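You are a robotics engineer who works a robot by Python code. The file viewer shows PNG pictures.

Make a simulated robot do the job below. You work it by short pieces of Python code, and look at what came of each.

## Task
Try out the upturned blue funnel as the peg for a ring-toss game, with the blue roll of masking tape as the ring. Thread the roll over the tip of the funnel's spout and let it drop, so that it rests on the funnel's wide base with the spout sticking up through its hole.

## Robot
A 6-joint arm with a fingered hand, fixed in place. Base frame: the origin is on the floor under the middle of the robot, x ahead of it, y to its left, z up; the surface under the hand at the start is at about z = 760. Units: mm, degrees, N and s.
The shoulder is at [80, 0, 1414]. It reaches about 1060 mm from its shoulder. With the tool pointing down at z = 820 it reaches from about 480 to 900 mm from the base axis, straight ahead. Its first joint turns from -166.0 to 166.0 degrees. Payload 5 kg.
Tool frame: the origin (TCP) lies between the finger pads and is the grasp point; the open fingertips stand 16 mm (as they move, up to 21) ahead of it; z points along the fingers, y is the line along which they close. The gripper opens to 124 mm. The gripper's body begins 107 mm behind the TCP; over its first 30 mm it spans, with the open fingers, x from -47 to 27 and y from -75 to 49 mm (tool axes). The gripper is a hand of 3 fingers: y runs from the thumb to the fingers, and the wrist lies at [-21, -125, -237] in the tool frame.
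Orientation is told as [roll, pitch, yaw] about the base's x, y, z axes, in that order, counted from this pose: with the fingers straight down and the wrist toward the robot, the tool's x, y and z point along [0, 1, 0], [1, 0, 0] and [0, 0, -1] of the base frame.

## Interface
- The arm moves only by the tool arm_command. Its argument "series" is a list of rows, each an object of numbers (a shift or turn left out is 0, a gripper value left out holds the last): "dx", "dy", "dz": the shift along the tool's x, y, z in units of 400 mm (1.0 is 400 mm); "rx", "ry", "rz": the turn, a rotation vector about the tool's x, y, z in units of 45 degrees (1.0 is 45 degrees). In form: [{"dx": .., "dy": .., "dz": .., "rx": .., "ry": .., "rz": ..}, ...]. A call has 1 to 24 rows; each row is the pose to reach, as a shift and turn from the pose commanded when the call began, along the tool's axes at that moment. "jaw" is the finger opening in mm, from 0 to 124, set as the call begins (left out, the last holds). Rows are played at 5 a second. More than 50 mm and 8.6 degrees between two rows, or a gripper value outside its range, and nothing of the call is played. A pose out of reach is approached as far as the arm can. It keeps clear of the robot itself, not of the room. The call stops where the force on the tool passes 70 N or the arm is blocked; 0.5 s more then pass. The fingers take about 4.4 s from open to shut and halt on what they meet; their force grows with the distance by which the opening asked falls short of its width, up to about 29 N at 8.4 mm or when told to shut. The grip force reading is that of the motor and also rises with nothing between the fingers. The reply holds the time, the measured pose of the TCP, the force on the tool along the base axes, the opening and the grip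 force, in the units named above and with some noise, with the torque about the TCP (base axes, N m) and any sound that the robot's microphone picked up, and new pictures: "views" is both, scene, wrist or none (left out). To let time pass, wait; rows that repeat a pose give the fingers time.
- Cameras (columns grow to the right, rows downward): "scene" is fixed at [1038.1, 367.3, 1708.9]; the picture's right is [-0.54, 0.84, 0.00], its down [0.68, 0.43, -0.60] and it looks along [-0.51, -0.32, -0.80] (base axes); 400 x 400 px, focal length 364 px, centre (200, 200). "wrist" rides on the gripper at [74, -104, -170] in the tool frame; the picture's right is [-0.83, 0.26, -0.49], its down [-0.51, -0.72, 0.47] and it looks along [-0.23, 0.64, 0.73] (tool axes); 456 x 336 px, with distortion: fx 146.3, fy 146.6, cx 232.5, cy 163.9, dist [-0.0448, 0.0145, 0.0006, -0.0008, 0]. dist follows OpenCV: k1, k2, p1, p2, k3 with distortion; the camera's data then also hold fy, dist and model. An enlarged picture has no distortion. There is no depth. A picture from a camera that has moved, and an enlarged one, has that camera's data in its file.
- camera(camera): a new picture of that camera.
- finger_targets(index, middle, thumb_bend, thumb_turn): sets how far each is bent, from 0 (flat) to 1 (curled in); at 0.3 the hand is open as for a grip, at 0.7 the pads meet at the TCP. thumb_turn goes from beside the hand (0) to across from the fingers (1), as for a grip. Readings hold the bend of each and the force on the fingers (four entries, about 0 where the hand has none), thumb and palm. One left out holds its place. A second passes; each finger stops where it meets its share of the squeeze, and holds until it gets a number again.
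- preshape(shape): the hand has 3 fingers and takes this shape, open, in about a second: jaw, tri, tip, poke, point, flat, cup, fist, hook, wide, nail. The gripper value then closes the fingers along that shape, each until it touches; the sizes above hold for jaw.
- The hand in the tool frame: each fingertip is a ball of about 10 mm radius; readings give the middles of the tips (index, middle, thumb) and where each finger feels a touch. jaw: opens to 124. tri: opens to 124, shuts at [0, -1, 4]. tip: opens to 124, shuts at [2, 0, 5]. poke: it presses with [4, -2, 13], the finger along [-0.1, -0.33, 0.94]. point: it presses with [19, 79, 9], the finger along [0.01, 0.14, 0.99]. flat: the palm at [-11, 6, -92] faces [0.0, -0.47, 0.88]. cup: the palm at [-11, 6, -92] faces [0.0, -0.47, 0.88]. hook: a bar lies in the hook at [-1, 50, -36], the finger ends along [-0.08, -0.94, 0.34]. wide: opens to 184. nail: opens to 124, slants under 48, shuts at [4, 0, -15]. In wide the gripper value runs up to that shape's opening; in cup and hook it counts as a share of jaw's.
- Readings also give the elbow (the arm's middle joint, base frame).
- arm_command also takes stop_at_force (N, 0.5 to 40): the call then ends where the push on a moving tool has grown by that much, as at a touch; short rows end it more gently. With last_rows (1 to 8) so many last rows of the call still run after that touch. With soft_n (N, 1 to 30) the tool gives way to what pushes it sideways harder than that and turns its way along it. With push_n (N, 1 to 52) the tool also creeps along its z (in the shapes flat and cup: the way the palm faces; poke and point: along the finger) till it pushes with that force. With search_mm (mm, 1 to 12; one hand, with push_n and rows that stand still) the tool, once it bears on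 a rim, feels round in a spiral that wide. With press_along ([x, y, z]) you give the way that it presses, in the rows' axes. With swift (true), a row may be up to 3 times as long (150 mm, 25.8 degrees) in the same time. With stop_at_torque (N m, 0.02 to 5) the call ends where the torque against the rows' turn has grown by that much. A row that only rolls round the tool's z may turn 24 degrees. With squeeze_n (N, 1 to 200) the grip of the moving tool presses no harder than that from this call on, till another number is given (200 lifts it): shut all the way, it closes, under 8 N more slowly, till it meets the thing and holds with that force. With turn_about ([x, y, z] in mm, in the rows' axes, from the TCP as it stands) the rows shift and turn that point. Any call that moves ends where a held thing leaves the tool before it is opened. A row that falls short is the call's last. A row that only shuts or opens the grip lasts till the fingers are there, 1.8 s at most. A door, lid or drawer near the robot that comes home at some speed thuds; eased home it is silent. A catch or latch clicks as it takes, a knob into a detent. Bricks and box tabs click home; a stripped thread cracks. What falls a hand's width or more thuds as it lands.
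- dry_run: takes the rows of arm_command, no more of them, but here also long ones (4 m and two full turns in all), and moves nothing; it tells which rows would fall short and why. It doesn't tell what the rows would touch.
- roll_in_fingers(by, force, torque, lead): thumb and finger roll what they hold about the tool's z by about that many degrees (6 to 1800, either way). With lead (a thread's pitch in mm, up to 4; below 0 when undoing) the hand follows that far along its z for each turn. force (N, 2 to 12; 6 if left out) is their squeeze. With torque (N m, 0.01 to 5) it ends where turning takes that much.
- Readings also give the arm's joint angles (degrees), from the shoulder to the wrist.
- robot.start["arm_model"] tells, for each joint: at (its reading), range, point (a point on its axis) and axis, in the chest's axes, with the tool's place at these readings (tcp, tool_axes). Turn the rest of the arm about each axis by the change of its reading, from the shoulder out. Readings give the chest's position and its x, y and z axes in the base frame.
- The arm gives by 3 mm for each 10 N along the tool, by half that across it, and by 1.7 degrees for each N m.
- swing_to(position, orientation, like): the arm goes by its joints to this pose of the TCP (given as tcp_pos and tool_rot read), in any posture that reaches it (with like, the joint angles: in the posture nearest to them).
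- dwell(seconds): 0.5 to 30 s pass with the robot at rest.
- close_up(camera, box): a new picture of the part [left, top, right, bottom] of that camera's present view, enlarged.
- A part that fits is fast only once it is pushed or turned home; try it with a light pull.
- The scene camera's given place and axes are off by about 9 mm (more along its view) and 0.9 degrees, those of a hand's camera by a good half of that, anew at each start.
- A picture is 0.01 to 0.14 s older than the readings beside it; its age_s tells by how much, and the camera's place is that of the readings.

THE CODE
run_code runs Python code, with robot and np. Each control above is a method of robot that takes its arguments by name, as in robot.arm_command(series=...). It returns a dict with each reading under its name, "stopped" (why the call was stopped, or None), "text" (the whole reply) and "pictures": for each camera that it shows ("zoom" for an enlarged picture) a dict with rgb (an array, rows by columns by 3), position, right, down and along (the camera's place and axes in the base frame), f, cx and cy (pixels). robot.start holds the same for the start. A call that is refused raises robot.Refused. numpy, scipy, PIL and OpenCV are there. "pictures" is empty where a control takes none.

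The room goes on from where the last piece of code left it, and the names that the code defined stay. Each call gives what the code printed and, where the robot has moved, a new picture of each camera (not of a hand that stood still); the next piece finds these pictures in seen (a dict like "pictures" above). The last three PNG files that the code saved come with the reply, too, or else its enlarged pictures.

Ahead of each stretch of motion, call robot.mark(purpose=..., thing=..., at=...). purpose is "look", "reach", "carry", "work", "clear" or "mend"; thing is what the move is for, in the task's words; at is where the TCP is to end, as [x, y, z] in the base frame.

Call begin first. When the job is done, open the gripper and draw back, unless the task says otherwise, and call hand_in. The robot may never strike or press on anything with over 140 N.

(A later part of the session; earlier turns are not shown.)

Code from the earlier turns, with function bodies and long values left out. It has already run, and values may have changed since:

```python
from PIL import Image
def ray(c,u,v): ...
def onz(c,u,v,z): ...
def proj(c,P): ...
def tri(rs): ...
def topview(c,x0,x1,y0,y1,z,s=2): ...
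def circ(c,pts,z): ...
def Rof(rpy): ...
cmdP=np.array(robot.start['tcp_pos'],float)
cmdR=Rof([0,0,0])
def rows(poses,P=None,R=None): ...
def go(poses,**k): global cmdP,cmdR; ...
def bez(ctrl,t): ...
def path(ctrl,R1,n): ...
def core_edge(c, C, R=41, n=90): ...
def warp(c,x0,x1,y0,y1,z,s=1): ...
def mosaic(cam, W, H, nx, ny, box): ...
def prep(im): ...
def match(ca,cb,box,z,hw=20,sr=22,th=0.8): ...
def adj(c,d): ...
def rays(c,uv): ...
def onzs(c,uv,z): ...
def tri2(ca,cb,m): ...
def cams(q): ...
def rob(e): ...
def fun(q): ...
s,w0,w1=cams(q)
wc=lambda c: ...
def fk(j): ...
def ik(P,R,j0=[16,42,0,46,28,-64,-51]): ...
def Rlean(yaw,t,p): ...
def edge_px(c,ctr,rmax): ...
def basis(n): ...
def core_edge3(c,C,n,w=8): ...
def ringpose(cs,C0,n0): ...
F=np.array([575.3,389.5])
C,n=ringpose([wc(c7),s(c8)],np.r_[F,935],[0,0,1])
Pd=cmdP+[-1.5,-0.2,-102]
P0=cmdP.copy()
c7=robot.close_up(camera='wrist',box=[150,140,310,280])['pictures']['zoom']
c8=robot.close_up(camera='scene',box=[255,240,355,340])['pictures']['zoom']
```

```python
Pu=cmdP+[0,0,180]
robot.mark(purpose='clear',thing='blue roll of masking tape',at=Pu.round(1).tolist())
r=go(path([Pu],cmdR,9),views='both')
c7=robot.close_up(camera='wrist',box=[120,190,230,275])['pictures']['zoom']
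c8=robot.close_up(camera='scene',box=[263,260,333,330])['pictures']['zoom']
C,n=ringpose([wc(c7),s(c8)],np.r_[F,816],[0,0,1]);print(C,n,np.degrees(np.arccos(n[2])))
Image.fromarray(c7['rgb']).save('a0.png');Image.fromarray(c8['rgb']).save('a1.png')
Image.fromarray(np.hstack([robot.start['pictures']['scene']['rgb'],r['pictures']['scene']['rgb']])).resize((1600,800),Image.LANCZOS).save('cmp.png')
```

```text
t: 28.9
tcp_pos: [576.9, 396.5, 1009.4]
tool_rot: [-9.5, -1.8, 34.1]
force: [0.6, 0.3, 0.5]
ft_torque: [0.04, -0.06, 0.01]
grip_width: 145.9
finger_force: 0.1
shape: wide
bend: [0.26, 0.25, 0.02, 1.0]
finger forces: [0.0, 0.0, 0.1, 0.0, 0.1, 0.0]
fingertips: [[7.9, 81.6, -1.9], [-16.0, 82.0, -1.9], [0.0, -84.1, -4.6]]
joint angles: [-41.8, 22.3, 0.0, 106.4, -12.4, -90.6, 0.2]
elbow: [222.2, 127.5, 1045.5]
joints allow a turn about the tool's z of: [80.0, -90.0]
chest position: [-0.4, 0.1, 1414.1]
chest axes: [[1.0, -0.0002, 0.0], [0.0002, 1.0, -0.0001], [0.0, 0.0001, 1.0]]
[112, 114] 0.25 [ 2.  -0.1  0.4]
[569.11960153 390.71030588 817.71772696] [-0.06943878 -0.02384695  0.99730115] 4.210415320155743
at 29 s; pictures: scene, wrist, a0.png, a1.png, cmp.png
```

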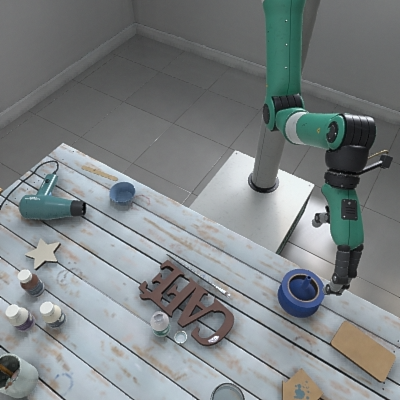

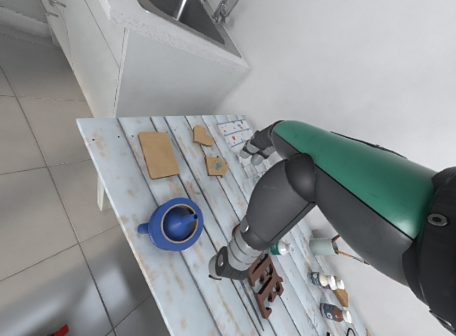

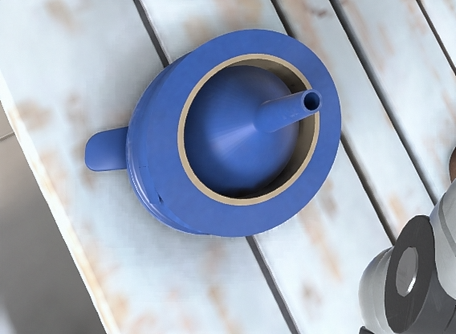

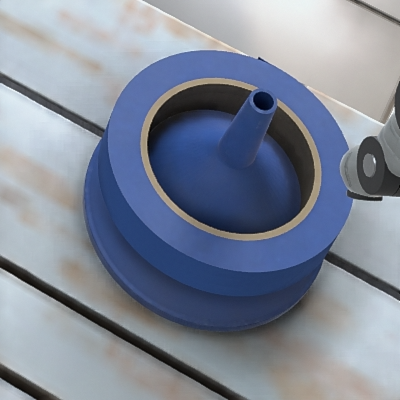

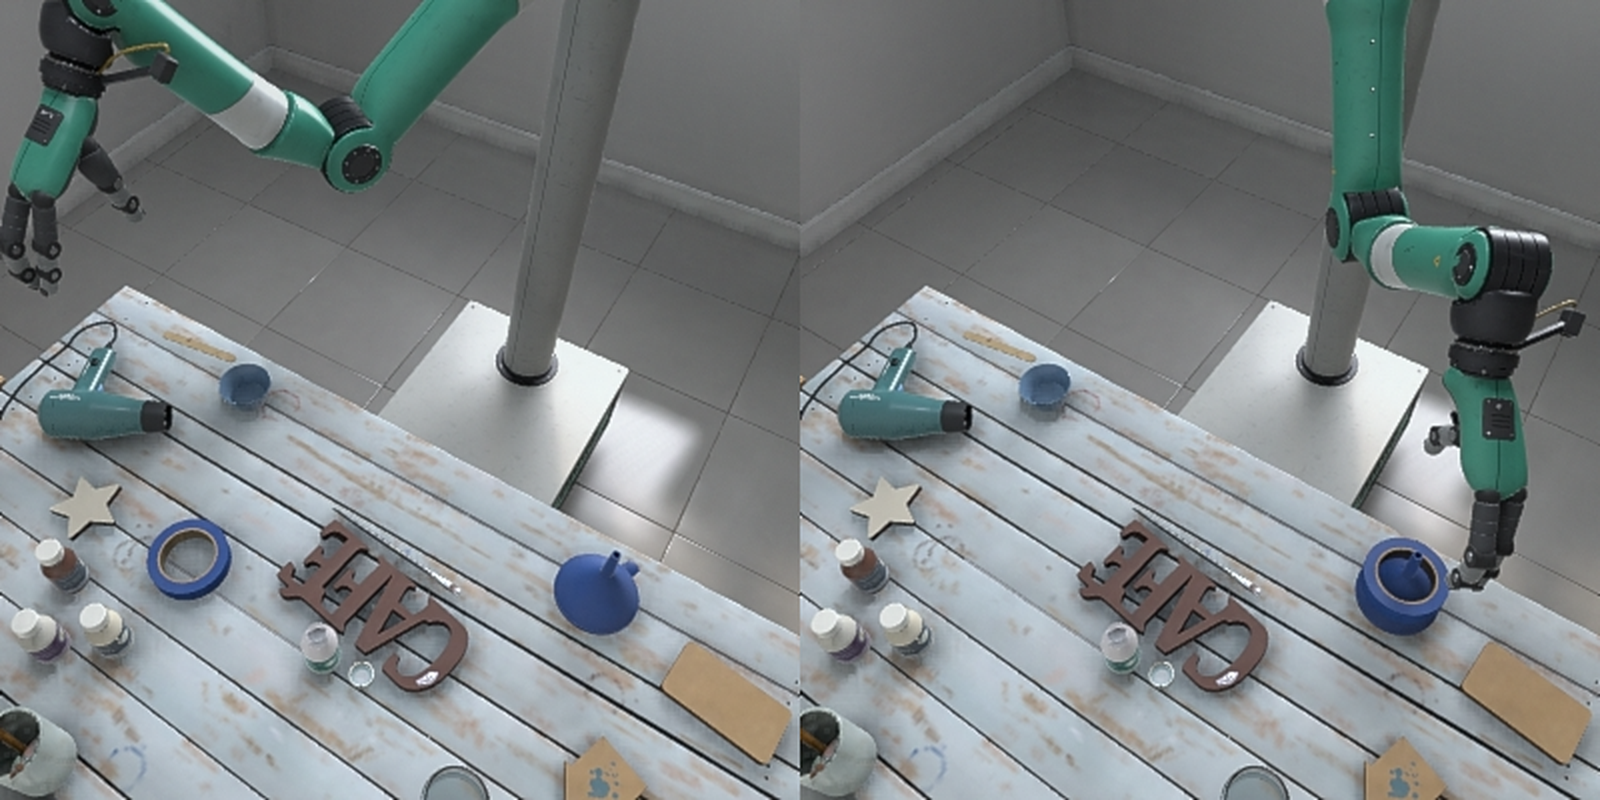

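Request:
hand_in()

```text
Handed in.
```

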